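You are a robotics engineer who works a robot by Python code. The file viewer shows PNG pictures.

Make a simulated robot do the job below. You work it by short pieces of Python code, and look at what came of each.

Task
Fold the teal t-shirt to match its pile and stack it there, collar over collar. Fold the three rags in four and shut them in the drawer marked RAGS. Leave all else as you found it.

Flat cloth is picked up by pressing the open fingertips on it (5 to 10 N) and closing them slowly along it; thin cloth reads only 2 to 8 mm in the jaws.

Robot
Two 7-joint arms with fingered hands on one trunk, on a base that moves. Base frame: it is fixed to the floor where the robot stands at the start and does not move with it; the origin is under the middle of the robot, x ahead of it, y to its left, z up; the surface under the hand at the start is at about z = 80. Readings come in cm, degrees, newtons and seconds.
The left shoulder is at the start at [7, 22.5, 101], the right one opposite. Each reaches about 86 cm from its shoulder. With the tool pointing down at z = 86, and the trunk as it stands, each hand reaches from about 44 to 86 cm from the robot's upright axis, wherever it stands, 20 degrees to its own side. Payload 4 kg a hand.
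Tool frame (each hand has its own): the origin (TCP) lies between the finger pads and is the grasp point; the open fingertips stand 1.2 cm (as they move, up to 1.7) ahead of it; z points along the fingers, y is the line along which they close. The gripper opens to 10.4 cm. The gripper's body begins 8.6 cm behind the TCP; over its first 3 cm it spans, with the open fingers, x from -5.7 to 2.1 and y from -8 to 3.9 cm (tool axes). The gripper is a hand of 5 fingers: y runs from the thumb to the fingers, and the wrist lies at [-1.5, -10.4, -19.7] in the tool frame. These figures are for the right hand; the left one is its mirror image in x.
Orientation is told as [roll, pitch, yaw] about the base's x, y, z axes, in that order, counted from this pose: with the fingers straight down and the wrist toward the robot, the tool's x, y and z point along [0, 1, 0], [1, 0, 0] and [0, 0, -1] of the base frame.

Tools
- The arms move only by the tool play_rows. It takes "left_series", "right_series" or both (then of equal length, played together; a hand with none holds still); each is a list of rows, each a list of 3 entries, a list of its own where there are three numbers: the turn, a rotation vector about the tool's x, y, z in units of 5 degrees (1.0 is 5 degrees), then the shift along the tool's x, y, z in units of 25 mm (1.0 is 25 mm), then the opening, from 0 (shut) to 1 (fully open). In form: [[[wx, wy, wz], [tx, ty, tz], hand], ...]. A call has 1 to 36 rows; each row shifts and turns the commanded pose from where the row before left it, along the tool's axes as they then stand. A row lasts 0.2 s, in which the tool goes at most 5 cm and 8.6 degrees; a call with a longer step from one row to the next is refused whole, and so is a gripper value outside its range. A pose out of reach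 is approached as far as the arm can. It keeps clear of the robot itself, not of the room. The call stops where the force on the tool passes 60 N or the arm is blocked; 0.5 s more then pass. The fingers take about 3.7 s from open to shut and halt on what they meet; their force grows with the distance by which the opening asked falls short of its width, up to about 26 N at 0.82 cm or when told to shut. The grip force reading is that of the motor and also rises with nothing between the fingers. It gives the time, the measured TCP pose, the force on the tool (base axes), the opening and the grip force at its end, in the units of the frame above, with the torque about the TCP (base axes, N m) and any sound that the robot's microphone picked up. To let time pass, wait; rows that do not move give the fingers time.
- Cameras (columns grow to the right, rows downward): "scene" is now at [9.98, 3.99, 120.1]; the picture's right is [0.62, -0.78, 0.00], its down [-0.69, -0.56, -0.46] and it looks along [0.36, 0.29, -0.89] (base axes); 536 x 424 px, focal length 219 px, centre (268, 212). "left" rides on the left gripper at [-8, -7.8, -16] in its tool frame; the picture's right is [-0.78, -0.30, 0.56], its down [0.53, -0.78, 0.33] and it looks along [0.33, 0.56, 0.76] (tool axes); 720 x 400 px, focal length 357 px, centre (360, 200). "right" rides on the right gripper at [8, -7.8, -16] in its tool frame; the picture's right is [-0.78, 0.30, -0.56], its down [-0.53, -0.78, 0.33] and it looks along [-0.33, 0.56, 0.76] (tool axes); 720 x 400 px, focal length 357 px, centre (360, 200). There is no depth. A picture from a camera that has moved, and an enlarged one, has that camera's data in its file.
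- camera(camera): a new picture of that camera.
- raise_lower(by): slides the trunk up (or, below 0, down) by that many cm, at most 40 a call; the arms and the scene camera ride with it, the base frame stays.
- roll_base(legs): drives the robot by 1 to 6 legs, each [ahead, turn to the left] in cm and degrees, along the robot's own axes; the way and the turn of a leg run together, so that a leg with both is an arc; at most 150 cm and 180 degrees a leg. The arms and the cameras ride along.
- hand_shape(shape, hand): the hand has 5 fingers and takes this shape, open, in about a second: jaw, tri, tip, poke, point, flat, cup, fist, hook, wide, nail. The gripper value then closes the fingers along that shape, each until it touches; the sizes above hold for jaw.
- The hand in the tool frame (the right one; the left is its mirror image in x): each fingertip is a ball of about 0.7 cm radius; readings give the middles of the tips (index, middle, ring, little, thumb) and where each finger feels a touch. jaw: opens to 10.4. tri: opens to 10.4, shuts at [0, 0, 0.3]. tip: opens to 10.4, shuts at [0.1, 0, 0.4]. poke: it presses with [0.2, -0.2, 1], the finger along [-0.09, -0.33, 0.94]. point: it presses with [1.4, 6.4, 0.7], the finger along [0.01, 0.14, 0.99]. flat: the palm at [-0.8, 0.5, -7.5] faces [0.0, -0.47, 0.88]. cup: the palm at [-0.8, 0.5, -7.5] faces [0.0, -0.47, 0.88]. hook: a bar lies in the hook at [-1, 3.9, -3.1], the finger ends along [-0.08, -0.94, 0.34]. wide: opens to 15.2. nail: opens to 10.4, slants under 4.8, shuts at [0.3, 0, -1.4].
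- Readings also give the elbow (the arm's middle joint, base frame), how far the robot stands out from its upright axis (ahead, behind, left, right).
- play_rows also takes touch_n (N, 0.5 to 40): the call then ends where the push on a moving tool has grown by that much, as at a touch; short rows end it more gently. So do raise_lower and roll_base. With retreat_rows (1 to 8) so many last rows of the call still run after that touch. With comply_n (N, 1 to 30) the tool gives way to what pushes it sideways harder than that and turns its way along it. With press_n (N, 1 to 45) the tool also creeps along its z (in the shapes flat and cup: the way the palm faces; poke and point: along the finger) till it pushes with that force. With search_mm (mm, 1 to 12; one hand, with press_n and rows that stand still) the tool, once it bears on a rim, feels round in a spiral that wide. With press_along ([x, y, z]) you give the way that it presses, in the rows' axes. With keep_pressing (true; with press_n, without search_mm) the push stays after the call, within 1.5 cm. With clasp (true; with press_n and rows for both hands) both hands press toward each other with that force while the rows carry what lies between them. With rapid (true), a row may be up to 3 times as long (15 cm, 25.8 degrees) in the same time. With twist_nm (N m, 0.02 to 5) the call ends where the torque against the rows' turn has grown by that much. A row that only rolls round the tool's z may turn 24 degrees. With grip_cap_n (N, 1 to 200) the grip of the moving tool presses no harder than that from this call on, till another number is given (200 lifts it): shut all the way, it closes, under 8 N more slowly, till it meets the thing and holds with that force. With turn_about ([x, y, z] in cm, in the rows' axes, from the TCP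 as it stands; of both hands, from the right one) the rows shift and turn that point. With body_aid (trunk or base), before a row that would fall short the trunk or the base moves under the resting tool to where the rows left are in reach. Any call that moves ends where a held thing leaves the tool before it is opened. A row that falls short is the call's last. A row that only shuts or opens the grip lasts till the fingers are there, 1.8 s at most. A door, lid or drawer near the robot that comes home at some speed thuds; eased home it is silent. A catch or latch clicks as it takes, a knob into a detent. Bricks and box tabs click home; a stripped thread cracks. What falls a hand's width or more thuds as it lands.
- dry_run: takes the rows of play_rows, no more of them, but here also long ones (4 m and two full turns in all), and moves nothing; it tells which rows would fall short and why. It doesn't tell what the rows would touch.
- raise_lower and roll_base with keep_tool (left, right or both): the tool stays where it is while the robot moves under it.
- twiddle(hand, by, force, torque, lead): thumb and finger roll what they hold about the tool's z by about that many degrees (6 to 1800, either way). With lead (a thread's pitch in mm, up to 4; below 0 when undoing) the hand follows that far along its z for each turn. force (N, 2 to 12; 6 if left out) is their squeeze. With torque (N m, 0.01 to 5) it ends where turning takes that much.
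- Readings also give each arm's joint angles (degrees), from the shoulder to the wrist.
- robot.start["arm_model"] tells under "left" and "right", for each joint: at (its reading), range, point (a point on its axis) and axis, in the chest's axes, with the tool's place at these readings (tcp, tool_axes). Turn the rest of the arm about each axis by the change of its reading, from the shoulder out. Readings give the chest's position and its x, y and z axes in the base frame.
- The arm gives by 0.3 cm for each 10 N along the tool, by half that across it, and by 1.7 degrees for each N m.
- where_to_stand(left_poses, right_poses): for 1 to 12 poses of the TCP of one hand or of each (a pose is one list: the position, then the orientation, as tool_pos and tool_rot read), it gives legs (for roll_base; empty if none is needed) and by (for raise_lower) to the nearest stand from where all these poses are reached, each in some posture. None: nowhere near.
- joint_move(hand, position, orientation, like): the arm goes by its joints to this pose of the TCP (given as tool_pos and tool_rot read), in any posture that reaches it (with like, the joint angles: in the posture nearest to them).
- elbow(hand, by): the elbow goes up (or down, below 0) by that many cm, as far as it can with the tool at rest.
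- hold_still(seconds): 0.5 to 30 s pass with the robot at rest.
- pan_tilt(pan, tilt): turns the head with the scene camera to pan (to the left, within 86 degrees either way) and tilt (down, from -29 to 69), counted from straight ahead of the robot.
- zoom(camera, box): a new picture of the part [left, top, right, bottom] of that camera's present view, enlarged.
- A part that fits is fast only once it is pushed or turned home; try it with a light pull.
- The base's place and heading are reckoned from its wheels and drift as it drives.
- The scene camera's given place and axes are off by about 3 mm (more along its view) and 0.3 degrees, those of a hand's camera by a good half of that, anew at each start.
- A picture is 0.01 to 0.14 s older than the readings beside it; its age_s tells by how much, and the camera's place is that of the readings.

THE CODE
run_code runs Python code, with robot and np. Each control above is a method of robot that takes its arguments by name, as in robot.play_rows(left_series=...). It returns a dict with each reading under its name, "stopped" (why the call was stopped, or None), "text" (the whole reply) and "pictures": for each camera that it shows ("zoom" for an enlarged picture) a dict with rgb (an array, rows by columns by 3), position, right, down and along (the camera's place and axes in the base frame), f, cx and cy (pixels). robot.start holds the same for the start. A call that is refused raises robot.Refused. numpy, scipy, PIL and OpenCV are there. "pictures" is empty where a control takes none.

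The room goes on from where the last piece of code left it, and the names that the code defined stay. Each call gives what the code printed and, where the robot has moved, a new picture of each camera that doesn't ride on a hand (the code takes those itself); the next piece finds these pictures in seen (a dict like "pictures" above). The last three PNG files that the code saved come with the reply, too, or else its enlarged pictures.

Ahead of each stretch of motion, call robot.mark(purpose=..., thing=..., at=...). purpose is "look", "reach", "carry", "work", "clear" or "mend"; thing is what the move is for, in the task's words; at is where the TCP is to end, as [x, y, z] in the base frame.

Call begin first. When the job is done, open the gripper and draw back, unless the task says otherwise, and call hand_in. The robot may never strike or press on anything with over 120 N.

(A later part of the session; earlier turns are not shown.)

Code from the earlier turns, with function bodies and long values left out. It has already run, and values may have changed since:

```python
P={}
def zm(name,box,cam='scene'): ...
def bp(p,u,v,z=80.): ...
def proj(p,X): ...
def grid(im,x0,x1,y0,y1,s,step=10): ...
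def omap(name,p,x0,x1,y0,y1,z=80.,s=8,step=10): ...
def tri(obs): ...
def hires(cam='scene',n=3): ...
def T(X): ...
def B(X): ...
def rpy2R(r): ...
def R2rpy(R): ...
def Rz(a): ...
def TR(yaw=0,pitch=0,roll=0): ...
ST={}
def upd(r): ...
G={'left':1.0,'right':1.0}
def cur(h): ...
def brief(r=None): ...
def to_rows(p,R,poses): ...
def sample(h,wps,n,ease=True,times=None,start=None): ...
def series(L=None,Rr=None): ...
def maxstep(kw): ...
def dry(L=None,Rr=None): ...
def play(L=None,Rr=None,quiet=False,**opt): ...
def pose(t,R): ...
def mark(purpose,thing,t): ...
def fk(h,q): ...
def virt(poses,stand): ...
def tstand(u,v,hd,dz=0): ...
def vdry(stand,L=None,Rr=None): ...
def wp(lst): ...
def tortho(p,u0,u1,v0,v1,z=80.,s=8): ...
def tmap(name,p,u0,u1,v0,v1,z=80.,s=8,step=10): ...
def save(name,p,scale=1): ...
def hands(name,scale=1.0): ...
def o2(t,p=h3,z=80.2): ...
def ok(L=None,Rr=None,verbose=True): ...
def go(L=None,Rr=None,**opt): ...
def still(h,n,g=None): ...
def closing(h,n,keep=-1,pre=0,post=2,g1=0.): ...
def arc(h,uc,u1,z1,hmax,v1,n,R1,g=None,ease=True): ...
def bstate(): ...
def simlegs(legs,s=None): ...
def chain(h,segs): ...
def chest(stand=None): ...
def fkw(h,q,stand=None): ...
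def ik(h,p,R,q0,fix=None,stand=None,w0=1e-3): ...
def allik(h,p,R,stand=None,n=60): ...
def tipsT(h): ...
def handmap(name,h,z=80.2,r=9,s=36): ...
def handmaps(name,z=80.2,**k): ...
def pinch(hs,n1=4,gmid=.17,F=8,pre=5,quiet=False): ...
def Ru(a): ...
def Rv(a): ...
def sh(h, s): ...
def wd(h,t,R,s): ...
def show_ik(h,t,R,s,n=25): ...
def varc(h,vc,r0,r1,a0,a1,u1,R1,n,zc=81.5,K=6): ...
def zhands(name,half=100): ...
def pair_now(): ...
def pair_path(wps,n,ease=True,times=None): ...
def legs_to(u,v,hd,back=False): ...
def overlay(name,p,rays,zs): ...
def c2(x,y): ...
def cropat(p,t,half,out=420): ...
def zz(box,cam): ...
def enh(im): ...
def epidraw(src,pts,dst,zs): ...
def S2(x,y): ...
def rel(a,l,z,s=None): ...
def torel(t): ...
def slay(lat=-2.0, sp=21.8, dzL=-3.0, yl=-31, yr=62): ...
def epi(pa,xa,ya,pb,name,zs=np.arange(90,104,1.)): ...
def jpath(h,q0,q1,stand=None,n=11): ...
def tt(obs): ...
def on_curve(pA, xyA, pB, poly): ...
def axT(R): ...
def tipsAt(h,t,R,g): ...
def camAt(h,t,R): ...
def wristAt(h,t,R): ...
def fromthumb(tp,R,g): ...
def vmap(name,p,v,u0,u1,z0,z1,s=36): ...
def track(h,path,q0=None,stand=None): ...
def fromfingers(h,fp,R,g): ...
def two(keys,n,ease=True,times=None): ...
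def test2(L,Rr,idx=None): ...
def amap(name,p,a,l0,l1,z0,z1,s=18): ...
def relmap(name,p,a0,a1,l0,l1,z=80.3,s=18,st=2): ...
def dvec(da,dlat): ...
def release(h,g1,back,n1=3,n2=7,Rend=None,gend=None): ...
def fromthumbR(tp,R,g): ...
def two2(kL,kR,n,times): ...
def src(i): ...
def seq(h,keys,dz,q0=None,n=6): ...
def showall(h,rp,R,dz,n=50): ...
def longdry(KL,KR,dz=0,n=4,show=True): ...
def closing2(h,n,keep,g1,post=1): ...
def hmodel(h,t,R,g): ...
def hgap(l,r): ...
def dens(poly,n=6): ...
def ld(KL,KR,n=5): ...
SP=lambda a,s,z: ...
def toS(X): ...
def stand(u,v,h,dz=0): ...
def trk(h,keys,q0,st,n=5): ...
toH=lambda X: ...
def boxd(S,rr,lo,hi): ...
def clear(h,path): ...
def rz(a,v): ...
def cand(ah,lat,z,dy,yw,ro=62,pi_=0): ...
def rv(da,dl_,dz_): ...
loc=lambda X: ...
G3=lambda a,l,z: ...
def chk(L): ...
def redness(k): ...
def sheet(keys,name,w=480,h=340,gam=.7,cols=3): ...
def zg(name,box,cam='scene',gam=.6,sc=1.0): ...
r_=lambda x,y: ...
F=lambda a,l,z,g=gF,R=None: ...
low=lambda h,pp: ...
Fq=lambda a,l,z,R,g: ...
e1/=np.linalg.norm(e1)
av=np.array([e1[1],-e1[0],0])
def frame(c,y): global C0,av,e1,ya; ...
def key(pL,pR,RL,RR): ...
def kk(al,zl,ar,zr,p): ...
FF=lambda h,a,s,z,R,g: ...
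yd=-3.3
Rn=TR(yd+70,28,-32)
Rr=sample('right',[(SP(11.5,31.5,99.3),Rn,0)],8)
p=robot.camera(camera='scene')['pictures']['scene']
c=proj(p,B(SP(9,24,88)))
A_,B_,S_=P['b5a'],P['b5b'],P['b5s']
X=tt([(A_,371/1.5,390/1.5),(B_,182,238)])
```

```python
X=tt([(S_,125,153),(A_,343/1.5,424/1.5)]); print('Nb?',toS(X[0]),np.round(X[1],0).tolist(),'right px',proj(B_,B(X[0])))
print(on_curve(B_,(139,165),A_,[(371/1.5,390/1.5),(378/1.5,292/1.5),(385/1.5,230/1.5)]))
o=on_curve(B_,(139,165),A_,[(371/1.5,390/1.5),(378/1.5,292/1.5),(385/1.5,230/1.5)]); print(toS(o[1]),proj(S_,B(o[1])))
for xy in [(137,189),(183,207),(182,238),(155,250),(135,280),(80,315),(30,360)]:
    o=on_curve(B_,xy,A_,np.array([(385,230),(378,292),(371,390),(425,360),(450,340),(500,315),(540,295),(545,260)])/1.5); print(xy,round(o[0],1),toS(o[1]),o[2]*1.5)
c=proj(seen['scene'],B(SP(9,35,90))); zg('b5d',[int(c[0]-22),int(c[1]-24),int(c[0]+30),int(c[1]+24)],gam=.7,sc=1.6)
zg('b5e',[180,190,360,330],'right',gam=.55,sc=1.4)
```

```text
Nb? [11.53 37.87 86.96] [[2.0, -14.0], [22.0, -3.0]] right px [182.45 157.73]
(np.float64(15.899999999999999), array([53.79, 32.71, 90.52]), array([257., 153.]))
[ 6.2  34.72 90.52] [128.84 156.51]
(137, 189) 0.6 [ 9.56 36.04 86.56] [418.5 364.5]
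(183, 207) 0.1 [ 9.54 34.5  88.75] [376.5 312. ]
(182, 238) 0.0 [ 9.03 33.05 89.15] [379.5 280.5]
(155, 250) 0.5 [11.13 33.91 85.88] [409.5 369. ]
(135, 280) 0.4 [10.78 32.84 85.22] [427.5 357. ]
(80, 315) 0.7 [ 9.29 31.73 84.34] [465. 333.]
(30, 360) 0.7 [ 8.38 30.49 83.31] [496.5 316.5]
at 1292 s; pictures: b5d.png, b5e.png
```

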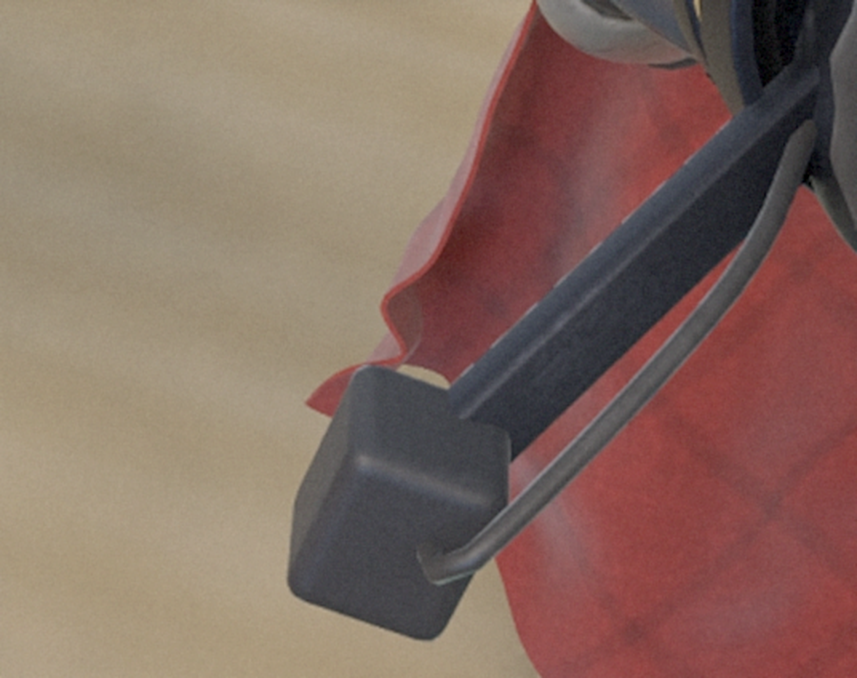

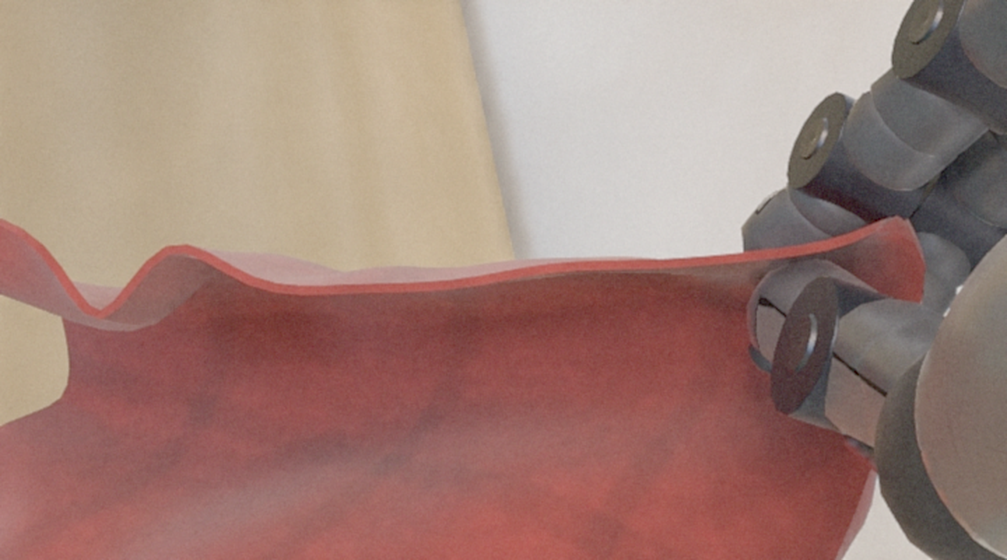

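```python
Ms=np.array([av,e1,[0,0,1]])
fS=lambda p: SP(*p)
Nt=np.array([6.4,35.0,90.3]); eS=np.array([.46,-.3,.84]); hS=np.array([.85,-.1,-.5])
PgS=Nt+2.4*hS+2.1*eS; print(PgS)
pr,Rq_=cur('right'); rs=(T(pr),Rq_,0)
for yaw,pi_,ro in [(-100,-5,52),(-100,5,48),(-105,0,55),(-98,10,45)]:
    R=TR(yd+yaw,pi_,ro); A=(Ms@axT(R)).T; print((yaw,pi_,ro),A.round(2).tolist())
    t=fS(PgS)-axT(R)[:,2]*.3
    print('   gap',hgap((t,R,.42),rs),hgap((t,R,0),rs),'tips',[toS(x).round(1).tolist() for x in tipsAt('left',t,R,.42)])
R=TR(yd-100,0,52); t=fS(PgS)
ld([(t-axT(R)[:,2]*7+[0,3,0],TR(yd-100,10,42),.45),(t-axT(R)[:,2]*5,R,.42),(t,R,.42),(SP(7,30,94),TR(yd-95,10,30),0),(SP(9,24,90),TR(yd-92,0,22),0),(SP(9.5,19,82.9),TR(yd-92,-36,14),0)],None,n=5)
```

```text
[ 9.41 34.13 90.86]
(-100, -5, 52) [[0.59, -0.17, 0.79], [-0.17, -0.98, -0.09], [0.79, -0.08, -0.61]]
   gap (np.float64(1.3), np.int64(25), np.int64(30)) (np.float64(1.5), np.int64(24), np.int64(29)) tips [[8.6, 31.4, 90.1], [9.6, 31.1, 91.4], [10.3, 30.7, 92.9], [10.0, 30.7, 95.0], [9.9, 37.1, 91.2]]
(-100, 5, 48) [[0.67, -0.05, 0.74], [-0.17, -0.98, 0.09], [0.72, -0.19, -0.67]]
   gap (np.float64(0.7), np.int64(24), np.int64(29)) (np.float64(1.0), np.int64(24), np.int64(29)) tips [[8.5, 31.3, 90.6], [9.7, 31.2, 91.9], [10.5, 31.1, 93.4], [10.4, 31.4, 95.5], [9.9, 37.1, 90.6]]
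(-105, 0, 55) [[0.55, -0.15, 0.82], [-0.26, -0.97, 0.0], [0.79, -0.21, -0.57]]
   gap (np.float64(1.7), np.int64(24), np.int64(30)) (np.float64(1.8), np.int64(24), np.int64(29)) tips [[8.4, 31.4, 90.3], [9.3, 31.1, 91.7], [9.9, 30.9, 93.3], [9.6, 31.1, 95.4], [10.1, 37.0, 90.9]]
(-98, 10, 45) [[0.72, 0.02, 0.7], [-0.14, -0.98, 0.17], [0.68, -0.22, -0.7]]
   gap (np.float64(0.2), np.int64(24), np.int64(29)) (np.float64(0.9), np.int64(24), np.int64(28)) tips [[8.6, 31.3, 90.9], [9.9, 31.3, 92.1], [10.8, 31.3, 93.5], [10.8, 31.8, 95.6], [9.8, 37.0, 90.4]]
left hand would fall short: row 24, 25, 26, 27, 28, 29, 30 (row 24: the arm would meet the other arm; short by 1.4 cm and 2.0 degrees; the last pose is in reach with the trunk moved by 5.0 cm; with body_aid the robot looks for a place from which the rows are in reach)

left [51.6 36.2 95.2] [113, 75, -119, 107, -31, 42, 63] 0.01 elb [ 15.  64. 113.]
left [53.1 32.8 93.9] [114, 72, -123, 115, -44, 25, 65] 0.0 elb [ 16.  63. 114.]
left [57.  31.9 90.9] [104, 65, -118, 107, -38, 22, 57] 0.0 elb [ 20.  62. 113.]
left [54.3 27.9 94. ] [115, 57, -124, 104, -32, 34, 82] 0.0 elb [ 23.  60. 117.]
left [56.  21.8 90. ] [119, 37, -133, 99, -35, 28, 98] 0.0 elb [ 30.  52. 122.]
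left [56.2 16.8 82.9] [121, -4, -147, 86, -48, 37, 131] 0.0 elb [ 36.  30. 125.]
at 1292 s; pictures: scene
```

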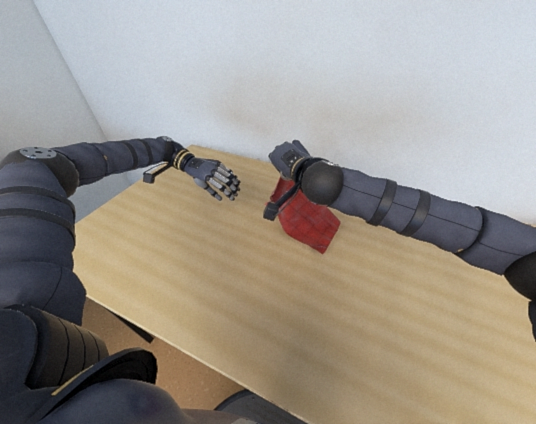

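```python
mark('reach','red rag',SP(8.5,34.5,91))
Rn=TR(yd+56,27,-14)
RG2=TR(yd-98,4,48)
Rr=sample('right',[(SP(11.8,31.5,99.3),Rn,0)],12)
L=sample('left',[(SP(1.5,43.5,92),TR(yd-99,18,32),.52),(SP(-0.5,39,94.5),RG2,.45)],12)
print(test2(L,Rr),min(hgap((T(a[0]),a[1],a[2]),(T(b[0]),b[1],b[2]))[0] for a,b in zip(L,Rr)))
print([toS(x).round(1).tolist() for x in tipsAt('left',T(L[-1][0]),RG2,.45)])
r=go(L,Rr)
zg('b6a',[250,120,530,380],'left',gam=.6,sc=1.5)
zm('b6b',[130,130,430,400],'right')
p=robot.camera(camera='scene')['pictures']['scene']
c=proj(p,B(SP(9,26,88))); pz=zm('b6s',[int(c[0]-70),int(c[1]-55),int(c[0]+70),int(c[1]+60)])
```

```text
left [[103, 69, -119, 81, -13, 70, 55], [109, 79, -119, 100, -26, 53, 59], [113, 86, -118, 116, -41, 40, 66], [114, 87, -118, 120, -47, 37, 69]] elb z [111, 111, 110, 110] maxerr 0.01
right [[85, 8, -83, 95, 25, -55, 41], [84, 8, -81, 94, 28, -56, 43], [84, 8, -80, 93, 32, -57, 44], [84, 8, -79, 92, 32, -57, 44]] elb z [107, 107, 106, 106] maxerr 0.0
True 6.9
[[-1.1, 36.0, 94.0], [0.1, 35.9, 95.3], [0.9, 35.8, 96.8], [0.8, 36.0, 98.9], [0.1, 42.1, 94.1]]
t 1295.2 stopped None base [-2.72, 8.63, 24.2] chest z 110.05
  left T [47.4  37.33 94.48] rot [  48.    -3.6 -101. ] F [-0.1, 0.4, -0.3] w 4.72 ff 0.1 elb [  8.  65. 111.] q [114, 87, -118, 120, -48, 36, 70]
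  right T [59.25 29.18 99.18] rot [-14.2 -27.   52.8] F [0.4, 0.9, 0.0] w 0.03 ff 18.6 elb [ 42. -14. 107.] q [84, 8, -80, 92, 32, -56, 45]
  > left joints allow a turn about the tool's z of: [180.0, -100.0]
  > right joints allow a turn about the tool's z of: [80.0, -110.0]
at 1296 s; pictures: scene, b6a.png, b6b.png, b6s.png
```

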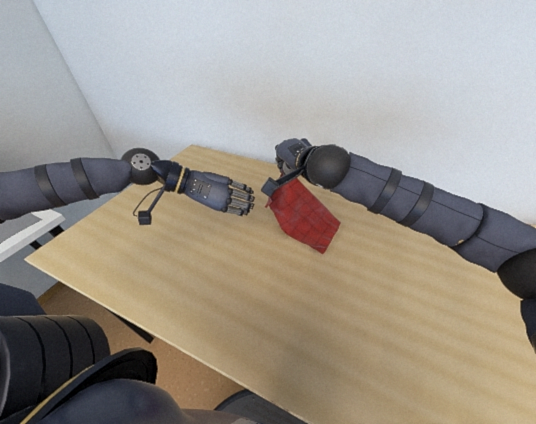

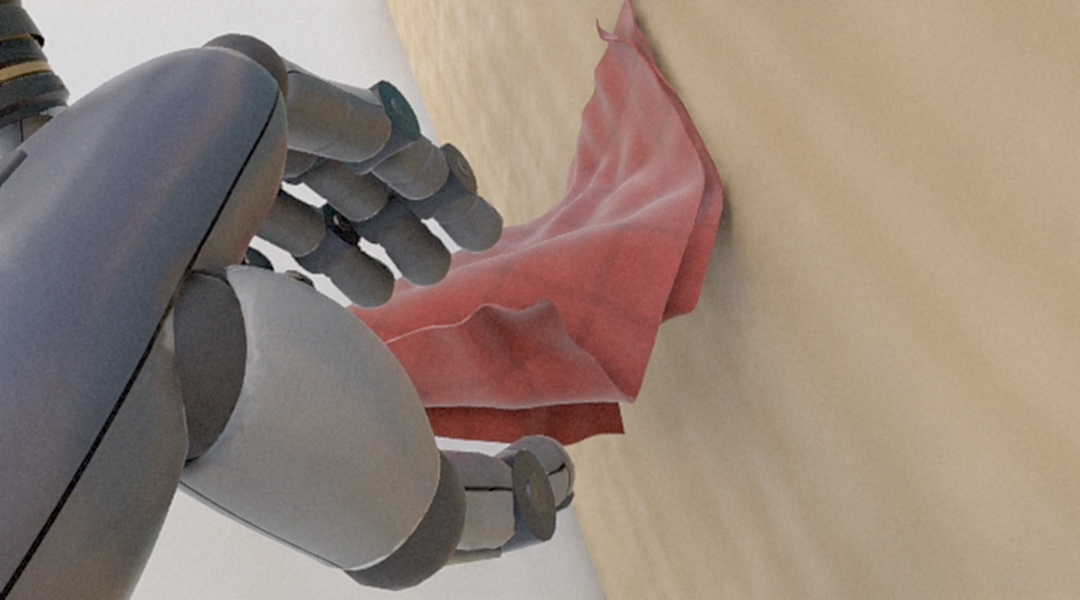

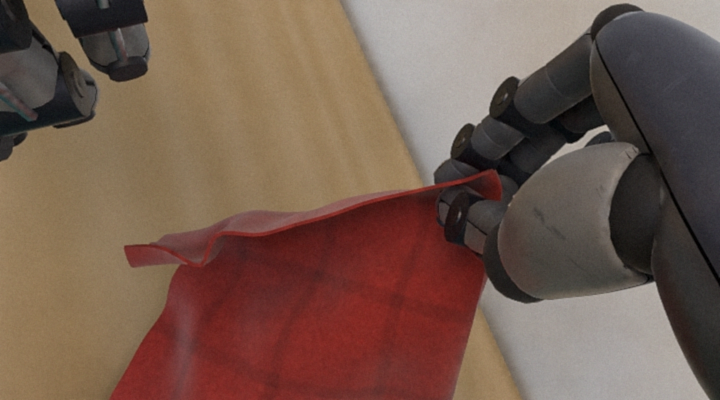

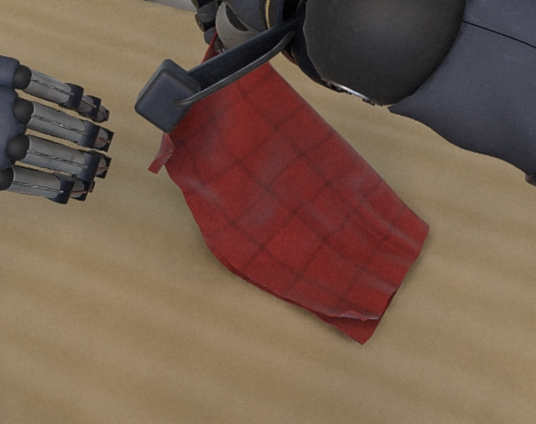

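```python
A_,B_,S_=P['b6a'],P['b6b'],P['b6s']
X=tt([(A_,548/1.5,300/1.5),(B_,124,246),(S_,148,169)]); print('Nt',toS(X[0]),np.round(X[1],0).tolist()); Nt=X[0]
X=tt([(A_,548/1.5,300/1.5),(B_,124,246)]); print('Nt',toS(X[0]),np.round(X[1],0).tolist())
edgeB=[(124,246),(150,245),(175,252),(200,265),(210,245),(218,234),(270,234),(330,217),(400,198),(440,187)]
for xy in [(520,311),(487,304),(460,323),(420,330),(388,343)]:
    o=on_curve(A_,np.array(xy)/1.5,B_,edgeB); print('edge',xy,round(o[0],1),toS(o[1]),o[2])
hemB=[(124,246),(131,266),(180,265),(168,290),(163,310),(140,350),(112,398)]
for xy in [(572,338),(600,367),(637,402),(660,320),(690,230)]:
    o=on_curve(A_,np.array(xy)/1.5,B_,hemB); print('hem',xy,round(o[0],1),toS(o[1]),o[2])
X=tt([(A_,624/1.5,433/1.5),(P['b5a'],343/1.5,424/1.5)]); print('Nb (if unmoved)',toS(X[0]),np.round(X[1],0).tolist())
print([toS(T(bp(A_,624/1.5,433/1.5,z))).tolist() for z in (85,86,87,88)]); print('cam',toS(T(A_['position'])))
```

```text
Nt [ 5.09 34.35 90.72] [[-0.0, -2.0], [8.0, -7.0], [0.0, 3.0]]
Nt [ 5.04 34.31 90.61] [[2.0, -3.0], [5.0, -4.0]]
edge (520, 311) 0.1 [ 7.13 33.3  91.1 ] [203. 258.]
edge (487, 304) 0.0 [ 6.49 33.22 92.35] [209. 247.]
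edge (460, 323) 0.0 [ 7.4  33.19 93.24] [250. 234.]
edge (420, 330) 0.6 [ 8.02 32.78 94.56] [293. 227.]
edge (388, 343) 0.4 [ 8.77 32.61 95.69] [334. 216.]
hem (572, 338) 17.8 [ 7.85 34.07 89.16] [180. 265.]
hem (600, 367) 30.6 [ 8.85 34.66 88.  ] [180. 265.]
hem (637, 402) 43.0 [10.16 35.42 86.44] [180. 265.]
hem (660, 320) 0.6 [ 9.16 33.38 85.21] [162. 311.]
hem (690, 230) 19.0 [ 7.62 30.76 83.25] [112. 398.]
Nb (if unmoved) [14.31 35.2  86.57] [[-4.0, 1.0], [4.0, 1.0]]
[[17.47, 33.72, 85.0], [15.02, 34.85, 86.0], [12.56, 35.99, 87.0], [10.1, 37.12, 88.0]]
cam [-16.43  49.33  98.8 ]
at 1296 s; pictures: none, as the robot has not moved
```

```python
RG2=TR(yd-98,4,48); zS=axT(RG2)[:,2]
tG=SP(7.85,34.2,90.7)
L=sample('left',[(tG-zS*6.5+.3*e1,RG2,.41),(tG-zS*3.5,RG2,.4),(tG,RG2,.4)],12)
pr,Rq_=cur('right'); rs=(T(pr),Rq_,0)
print(test2(L,None),min(hgap((T(a[0]),a[1],a[2]),rs)[0] for a in L),hgap((tG,RG2,0),rs))
mark('reach','red rag',tG)
r=go(L,None)
print([toS(t).tolist() for t in tipsT('left')])
zg('b7a',[250,180,480,360],'left',gam=.6,sc=1.5)
zm('b7b',[130,170,430,400],'right')
```

```text
left [[113, 80, -118, 119, -49, 31, 74], [110, 74, -118, 115, -46, 28, 71], [103, 69, -115, 110, -42, 25, 66], [102, 68, -115, 108, -41, 25, 64]] elb z [112, 112, 112, 112] maxerr 0.0
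True 1.9 (np.float64(2.2), np.int64(24), np.int64(29))
t 1298.9 stopped None base [-2.72, 8.63, 24.2] chest z 109.95
  left T [55.44 32.08 90.7 ] rot [  48.1   -4.2 -101.1] F [-0.7, 0.9, -0.3] w 4.19 ff 0.0 elb [ 19.  62. 112.] q [104, 67, -117, 108, -38, 24, 62]
  right T [59.23 29.18 99.19] rot [-14.2 -27.   52.8] F [-0.1, 0.8, 0.5] w 0.03 ff 18.0 elb [ 42. -14. 107.] q [84, 8, -80, 92, 33, -56, 45]
  > left joints allow a turn about the tool's z of: [210.0, -210.0]
[[7.41, 31.34, 90.15], [8.51, 31.32, 91.48], [9.34, 31.25, 92.97], [9.43, 31.17, 94.89], [8.45, 37.0, 90.25]]
at 1299 s; pictures: scene, b7a.png, b7b.png
```

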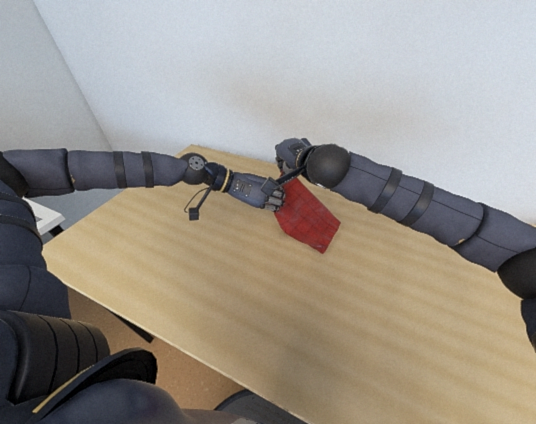

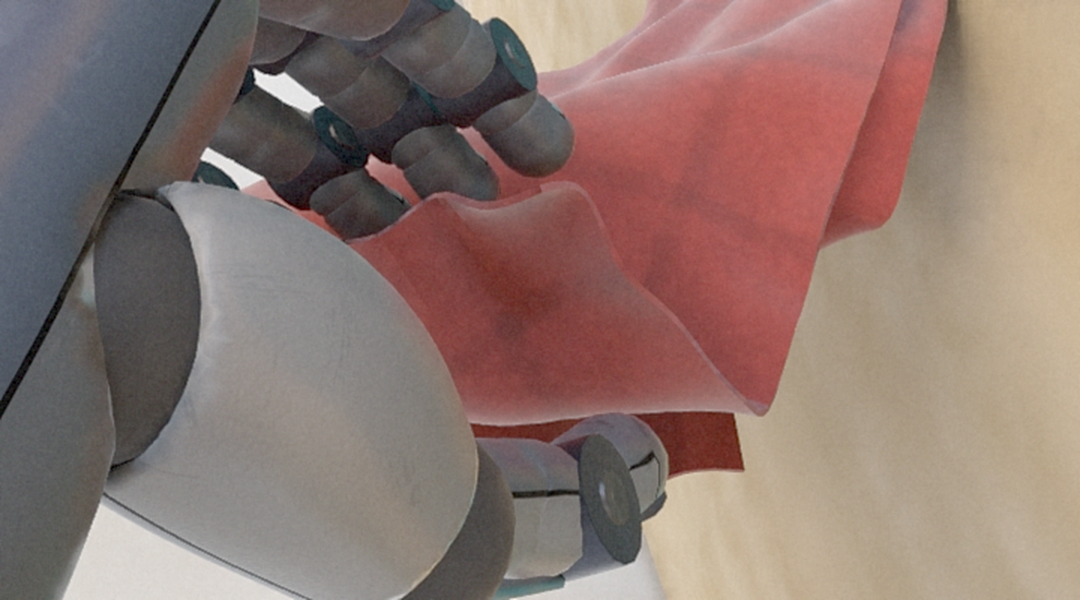

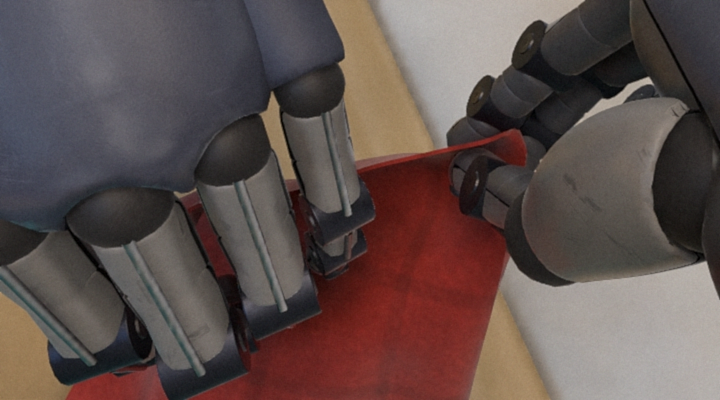

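```python
t2=tG+axT(RG2)[:,0]*.15+zS*.1
L=sample('left',[(t2,RG2,0.)],8,ease=False); L+=[L[-1]]*2
r=go(L,None,grip_cap_n=17)
print(np.round(ST['left_fingertips'],2)[[0,1,4]])
zg('b8a',[280,200,480,340],'left',gam=.6,sc=1.5)
```

```text
t 1302.4 stopped None base [-2.72, 8.63, 24.2] chest z 109.95
  left T [55.56 32.04 90.73] rot [  47.8   -3.8 -101.6] F [-0.1, -0.1, 0.4] w 0.76 ff 17.2 elb [ 19.  62. 113.] q [104, 67, -117, 108, -38, 24, 62]
  right T [59.24 29.18 99.17] rot [-14.2 -27.   52.8] F [-0.2, 0.9, 0.1] w 0.03 ff 18.0 elb [ 42. -14. 107.] q [84, 8, -80, 92, 32, -56, 45]
  > left_mean force: [-0.1, 0.11, 0.22]
  > right_mean force: [-0.12, 0.88, 0.34]
  > left joints allow a turn about the tool's z of: [210.0, -210.0]
[[-0.54  1.2   0.4 ]
 [ 1.11  0.84  0.24]
 [-0.12 -0.18  0.01]]
at 1302 s; pictures: scene, b8a.png
```

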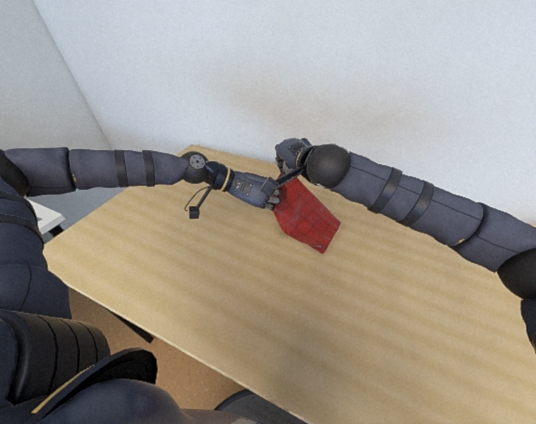

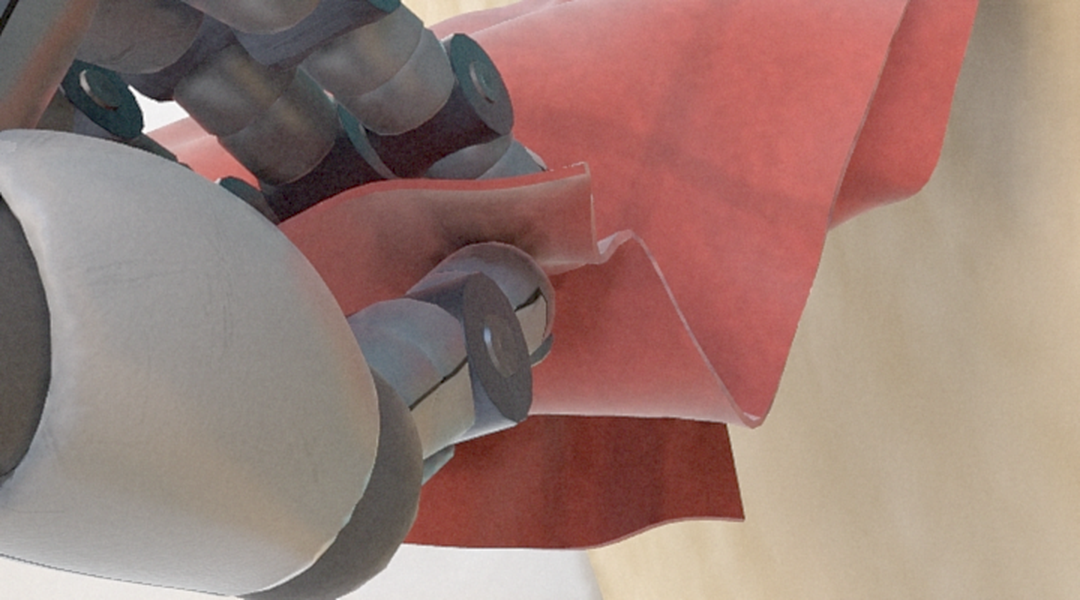

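```python
pl,Rl=cur('left'); pr,Rq_=cur('right'); pl=T(pl); pr=T(pr)
d=-10*av+0*e1+np.array([0,0,.3])
mark('work','red rag',pr+d)
L=sample('left',[(pl+d+.6*e1,TR(yd-98,6,46),0)],10); Rr=sample('right',[(pr+d,TR(yd+62,26,-12),0)],10)
print(test2(L,Rr),min(hgap((T(a[0]),a[1],a[2]),(T(b[0]),b[1],b[2]))[0] for a,b in zip(L,Rr)))
r=go(L,Rr)
zg('b9a',[280,150,620,400],'left',gam=.6,sc=1.5)
zm('b9b',[60,130,430,400],'right')
p=robot.camera(camera='scene')['pictures']['scene']
c=proj(p,B(SP(3,26,87))); pz=zm('b9s',[int(c[0]-70),int(c[1]-55),int(c[0]+70),int(c[1]+60)])
```

```text
left [[106, 71, -119, 113, -41, 24, 64], [109, 77, -122, 119, -45, 25, 68], [111, 81, -123, 123, -49, 26, 71], [112, 84, -124, 125, -50, 27, 72]] elb z [112, 111, 111, 110] maxerr 0.0
right [[84, 8, -80, 96, 33, -58, 46], [84, 9, -79, 103, 33, -61, 47], [84, 9, -79, 106, 33, -63, 49], [84, 9, -79, 108, 33, -64, 49]] elb z [106, 106, 106, 106] maxerr 0.0
True 2.1
t 1305.0 stopped None base [-2.72, 8.63, 24.2] chest z 109.85
  left T [45.62 33.14 91.06] rot [  46.3   -6.  -101.3] F [2.1, -1.2, 1.0] w 0.55 ff 17.2 elb [ 10.  65. 111.] q [111, 84, -123, 126, -50, 27, 72]
  right T [49.27 29.82 99.5 ] rot [-11.7 -25.9  58.5] F [1.4, 1.5, -1.7] w 0.03 ff 17.9 elb [ 42. -14. 106.] q [84, 9, -79, 108, 34, -64, 49]
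  > left joints allow a turn about the tool's z of: [170.0, -30.0]
  > right joints allow a turn about the tool's z of: [70.0, -150.0]
at 1306 s; pictures: scene, b9a.png, b9b.png, b9s.png
```

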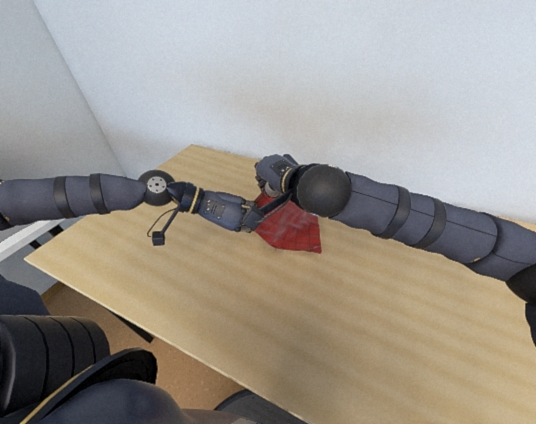

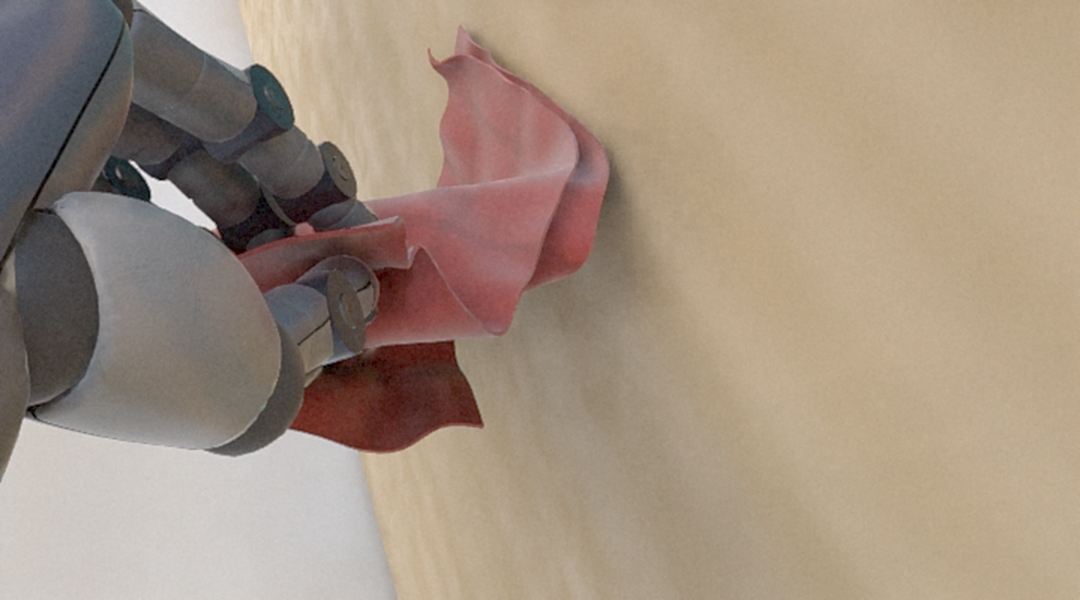

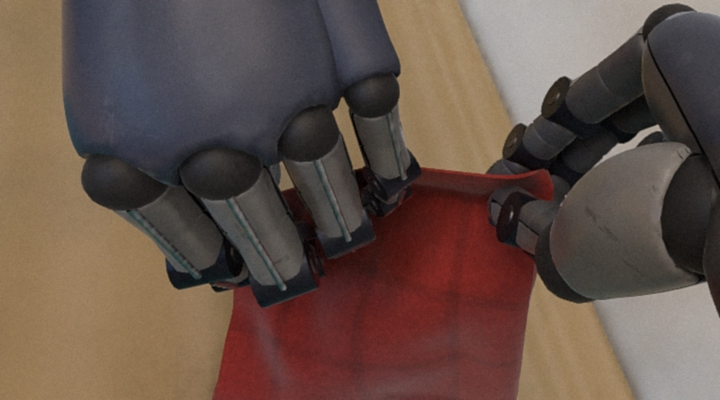

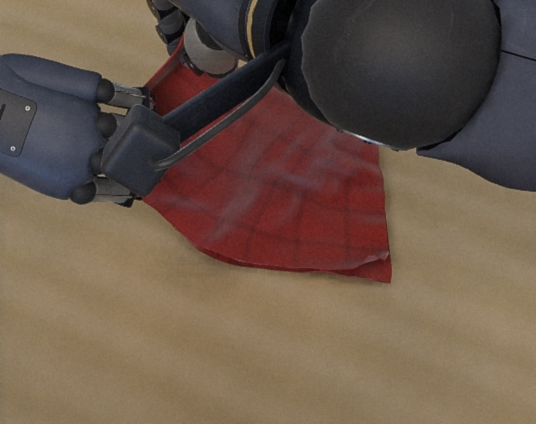

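```python
A_,B_,S_=P['b9a'],P['b9b'],P['b9s']
print('L',toS(T(cur('left')[0])),'R',toS(T(cur('right')[0])),'cam',toS(T(A_['position'])))
for xy in [(482,427),(380,452),(455,345),(502,334),(580,270),(607,165)]:
    print(xy,[toS(T(bp(A_,xy[0]/1.5,xy[1]/1.5,z))).round(1).tolist() for z in ((85,86,87,88,89) if xy[0]<560 else (80.3,81,82,83))])
X=tt([(A_,461/1.5,25/1.5),(S_,392,283)]); print('NRb',toS(X[0]),X[1])
for nm,xy,z in [('hem',(240,267),80.3),('hem',(320,273),80.3),('hem',(195,247),81),('end',(380,150),80.6)]:
    X=T(bp(S_,*xy,z)); print(nm,X.round(1),toS(X))
```

```text
L [-1.98 34.69 91.06] R [ 1.85 31.58 99.5 ] cam [-17.74  45.34  95.53]
(482, 427) [[8.2, 34.2, 85.0], [5.7, 35.3, 86.0], [3.2, 36.3, 87.0], [0.8, 37.4, 88.0], [-1.7, 38.4, 89.0]]
(380, 452) [[21.3, 29.0, 85.0], [17.6, 30.6, 86.0], [13.8, 32.1, 87.0], [10.2, 33.6, 88.0], [6.4, 35.2, 89.0]]
(455, 345) [[7.9, 31.3, 85.0], [5.5, 32.6, 86.0], [3.1, 34.0, 87.0], [0.6, 35.3, 88.0], [-1.8, 36.6, 89.0]]
(502, 334) [[4.2, 33.2, 85.0], [2.1, 34.4, 86.0], [-0.0, 35.5, 87.0], [-2.1, 36.7, 88.0], [-4.2, 37.8, 89.0]]
(580, 270) [[6.1, 30.1, 80.3], [5.0, 30.8, 81.0], [3.4, 31.8, 82.0], [1.9, 32.8, 83.0]]
(607, 165) [[1.8, 29.0, 80.3], [0.9, 29.8, 81.0], [-0.4, 30.9, 82.0], [-1.7, 31.9, 83.0]]
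NRb [ 5.8  16.48 80.16] [array([ 0.2, -0.3]), array([-0. , -0.3])]
hem [48.7 25.6 80.3] [ 1.52 27.3  80.3 ]
hem [50.8 19.8 80.3] [ 3.93 21.63 80.3 ]
hem [48.5 29.3 81. ] [ 1.09 31.04 81.  ]
end [65.4 19.2 80.6] [18.56 21.88 80.6 ]
at 1306 s; pictures: none, as the robot has not moved
```

```python
def kk(l,r,RL,RR,sp=None):
    l=SP(*l); r=SP(*r); return ((l+r)/2,l-r,np.linalg.norm(l-r) if sp is None else sp,RL,RR)
keys=[kk((2,38.3,91.2),(9.0,34,96.8),TR(yd-102,11,36),TR(yd+67,26,-6),9.7),
      kk((6.5,40.5,92),(15.2,36.3,93.5),TR(yd-104,14,26),TR(yd+72,27,0),9.7)]
L,Rr=two(keys,14)
print(test2(L,Rr),[hgap((T(a[0]),a[1],0),(T(b[0]),b[1],0))[0] for a,b in zip(L,Rr)][::2])
mark('work','red rag',T(Rr[-1][0]))
r=go(L,Rr)
zg('c1a',[250,100,620,400],'left',gam=.6,sc=1.5)
zm('c1b',[60,130,480,400],'right')
p=robot.camera(camera='scene')['pictures']['scene']
c=proj(p,B(SP(11,30,85))); pz=zm('c1s',[int(c[0]-65),int(c[1]-50),int(c[0]+65),int(c[1]+55)])
```

```text
left [[110, 80, -120, 117, -39, 36, 66], [107, 73, -118, 102, -29, 49, 62], [106, 66, -117, 90, -25, 59, 62], [105, 61, -117, 83, -22, 64, 62]] elb z [111, 112, 113, 113] maxerr 0.0
right [[82, 9, -79, 100, 39, -54, 42], [82, 8, -81, 85, 54, -39, 26], [81, 4, -80, 71, 74, -32, 3], [78, 1, -76, 62, 85, -33, -14]] elb z [105, 105, 104, 103] maxerr 0.01
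True [np.float64(2.4), np.float64(2.9), np.float64(3.3), np.float64(3.6), np.float64(3.8), np.float64(4.1), np.float64(4.1)]
t 1310.5 stopped None base [-2.72, 8.63, 24.2] chest z 110.0
  left T [54.52 38.45 91.96] rot [  26.   -14.2 -107.3] F [2.7, -1.2, -1.0] w 0.54 ff 16.7 elb [ 22.  61. 113.] q [104, 61, -115, 82, -23, 64, 62]
  right T [62.8  33.85 93.58] rot [ -0.2 -27.3  68.8] F [-2.2, 1.2, 0.1] w 0.03 ff 17.7 elb [ 41. -10. 105.] q [80, 2, -80, 62, 88, -30, -13]
  > left joints allow a turn about the tool's z of: [270.0, -70.0]
  > right joints allow a turn about the tool's z of: [0.0, 0.0]
at 1311 s; pictures: scene, c1a.png, c1b.png, c1s.png
```

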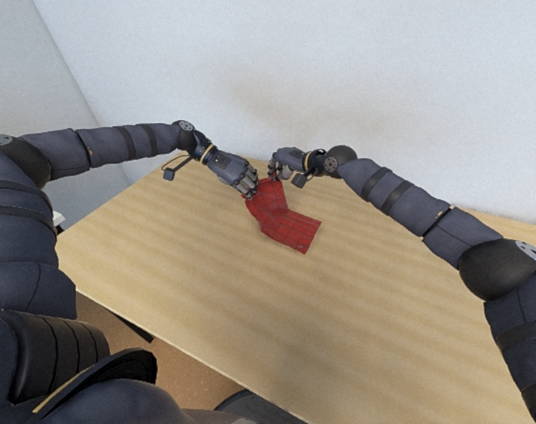

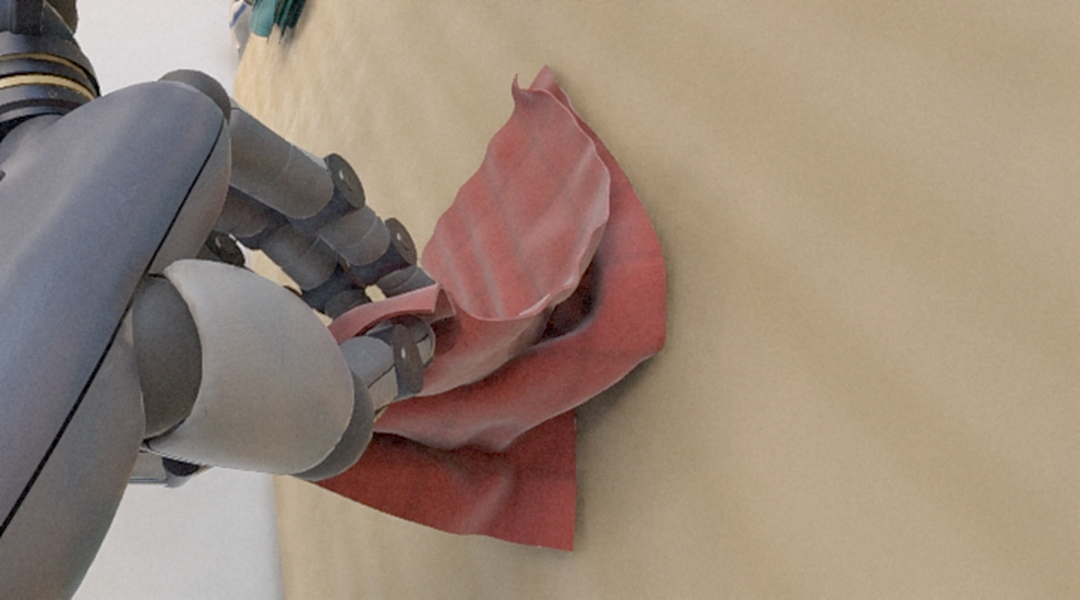

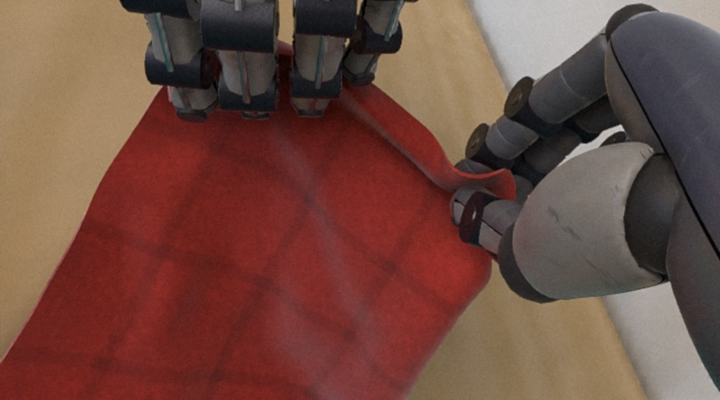

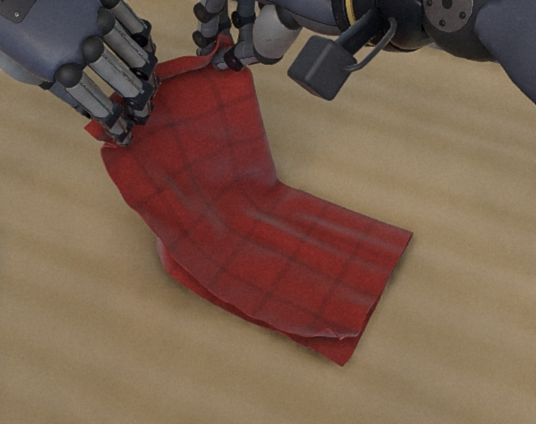

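```python
A_,B_,S_=P['c1a'],P['c1b'],P['c1s']
print('L',toS(T(cur('left')[0])),'R',toS(T(cur('right')[0])),'cam',toS(T(A_['position'])))
X=tt([(A_,545/1.5,66/1.5),(S_,344,366)]); print('NRb',toS(X[0]),X[1])
X=tt([(A_,517/1.5,74/1.5),(S_,358,335)]); print('NRt',toS(X[0]),X[1])
for nm,xy,z in [('FR',(413,233),80.9),('kink',(277,181),81),('hem',(250,319),80.2),('hem',(170,276),80.2)]:
    X=T(bp(S_,*xy,z)); print(nm,X.round(1),toS(X))
for xy in [(573,551),(576,410),(665,345),(662,250),(475,535)]:
    print(xy,[toS(T(bp(A_,xy[0]/1.5,xy[1]/1.5,z))).round(1).tolist() for z in (80.2,81,82)])
tmap('c1m',S_,44,74,14,46,80.5,22,2)
```

```text
L [ 6.6  40.49 91.96] R [15.13 36.38 93.58] cam [ -4.68  53.87 100.65]
NRb [ 3.43 20.54 80.25] [array([ 1.3, -0.6]), array([ 0.8, -1.4])]
NRt [ 4.75 20.42 81.71] [array([-3.6,  1.8]), array([-2.2,  4. ])]
FR [64.  17.7 80.9] [17.22 20.28 80.9 ]
kink [64.9 29.5 81. ] [17.5  32.18 81.  ]
hem [51.1 26.2 80.2] [ 3.93 28.1  80.2 ]
hem [52.4 33.3 80.2] [ 4.75 35.27 80.2 ]
(573, 551) [[15.6, 40.6, 80.2], [14.8, 41.1, 81.0], [13.8, 41.8, 82.0]]
(576, 410) [[12.3, 36.4, 80.2], [11.6, 37.1, 81.0], [10.8, 38.0, 82.0]]
(665, 345) [[7.1, 37.6, 80.2], [6.7, 38.3, 81.0], [6.1, 39.1, 82.0]]
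(662, 250) [[4.9, 34.7, 80.2], [4.5, 35.5, 81.0], [4.1, 36.4, 82.0]]
(475, 535) [[21.2, 36.5, 80.2], [20.2, 37.2, 81.0], [18.9, 38.0, 82.0]]
at 1311 s; pictures: c1m.png
```

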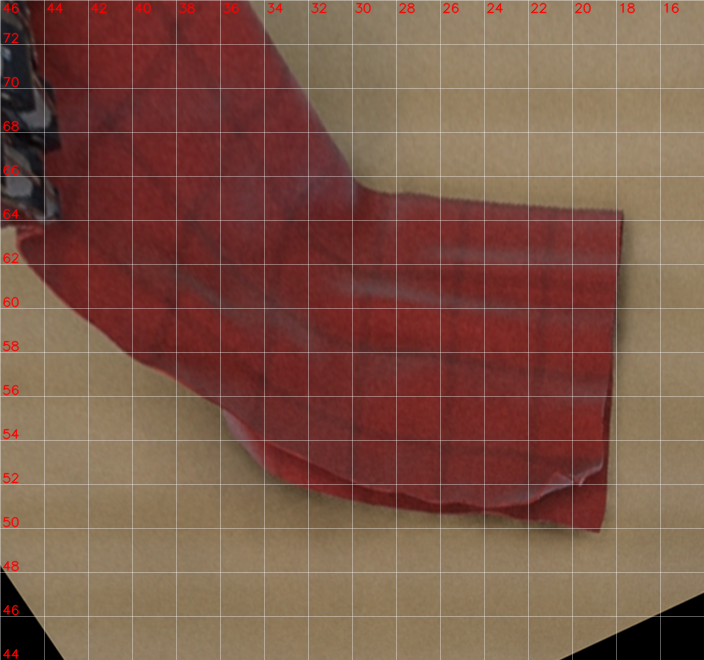

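```python
C0n=SP(3.45,20.5,0); yd=-4.6; ya=np.radians(yd); C0=C0n.copy(); av=np.array([np.cos(ya),np.sin(ya),0]); e1=np.array([-np.sin(ya),np.cos(ya),0])
print(C0,toS(T(cur('left')[0])),toS(T(cur('right')[0])))
keys=[kk((2.4,14.2,91.6),(11.8,12.3,92.6),TR(yd-94,10,24),TR(yd+84,31,0),9.6),
      kk((2.3,8.0,89.0),(11.8,6.8,89.4),TR(yd-88,0,22),TR(yd+91,38,0),9.6),
      kk((2.3,4.9,85.8),(11.8,3.8,86.0),TR(yd-86,-10,20),TR(yd+92,42,0),9.6)]
L,Rr=two(keys,17,times=[1.2,2.3,3.0])
print(test2(L,Rr),[hgap((T(a[0]),a[1],0),(T(b[0]),b[1],0))[0] for a,b in zip(L,Rr)][::2])
mark('work','red rag',SP(11.8,1.8,82.9))
r=go(L,Rr)
print(np.round(ST['left_fingertips'],2)[[0,4]],np.round(ST['right_fingertips'],2)[[0,4]])
zg('c2a',[200,100,620,400],'left',gam=.6,sc=1.5)
zm('c2b',[60,60,480,400],'right')
c=proj(seen['scene'],B(SP(7,10,82))); pz=zm('c2s',[int(c[0]-48),int(c[1]-38),int(c[0]+48),int(c[1]+38)])
```

```text
[50.22 18.67  0.  ] [ 2.7  20.06 91.96] [11.32 16.14 93.58]
left [[108, 61, -118, 92, -28, 53, 72], [114, 57, -125, 101, -37, 39, 88], [122, 42, -137, 107, -46, 25, 107], [125, 29, -145, 107, -49, 19, 118]] elb z [114, 116, 122, 125] maxerr 0.01
right [[75, 3, -72, 60, 99, -36, -34], [69, 7, -63, 60, 109, -43, -53], [61, 10, -56, 59, 117, -50, -69], [57, 12, -52, 57, 120, -53, -77]] elb z [102, 98, 95, 93] maxerr 0.01
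True [np.float64(4.0), np.float64(4.0), np.float64(4.0), np.float64(4.0), np.float64(4.0), np.float64(3.9), np.float64(3.8), np.float64(3.7), np.float64(3.7)]
t 1314.4 stopped None base [-2.72, 8.63, 24.2] chest z 110.07
  left T [52.97 23.39 85.77] rot [ 19.9  10.1 -90.6] F [1.1, 0.8, 0.0] w 0.53 ff 16.6 elb [ 30.  53. 119.] q [113, 39, -127, 107, -74, 32, 135]
  right T [62.29 21.4  86.01] rot [  0.4 -41.8  87. ] F [-0.2, 1.9, 1.0] w 0.03 ff 18.5 elb [ 37. -17.  93.] q [56, 12, -52, 58, 120, -53, -76]
  > left joints allow a turn about the tool's z of: [330.0, -10.0]
  > right joints allow a turn about the tool's z of: [30.0, -40.0]
[[-0.54  1.2   0.4 ]
 [ 0.02 -0.19 -0.02]] [[ 0.65  0.87  0.44]
 [ 0.13 -0.22  0.07]]
at 1315 s; pictures: scene, c2a.png, c2b.png, c2s.png
```

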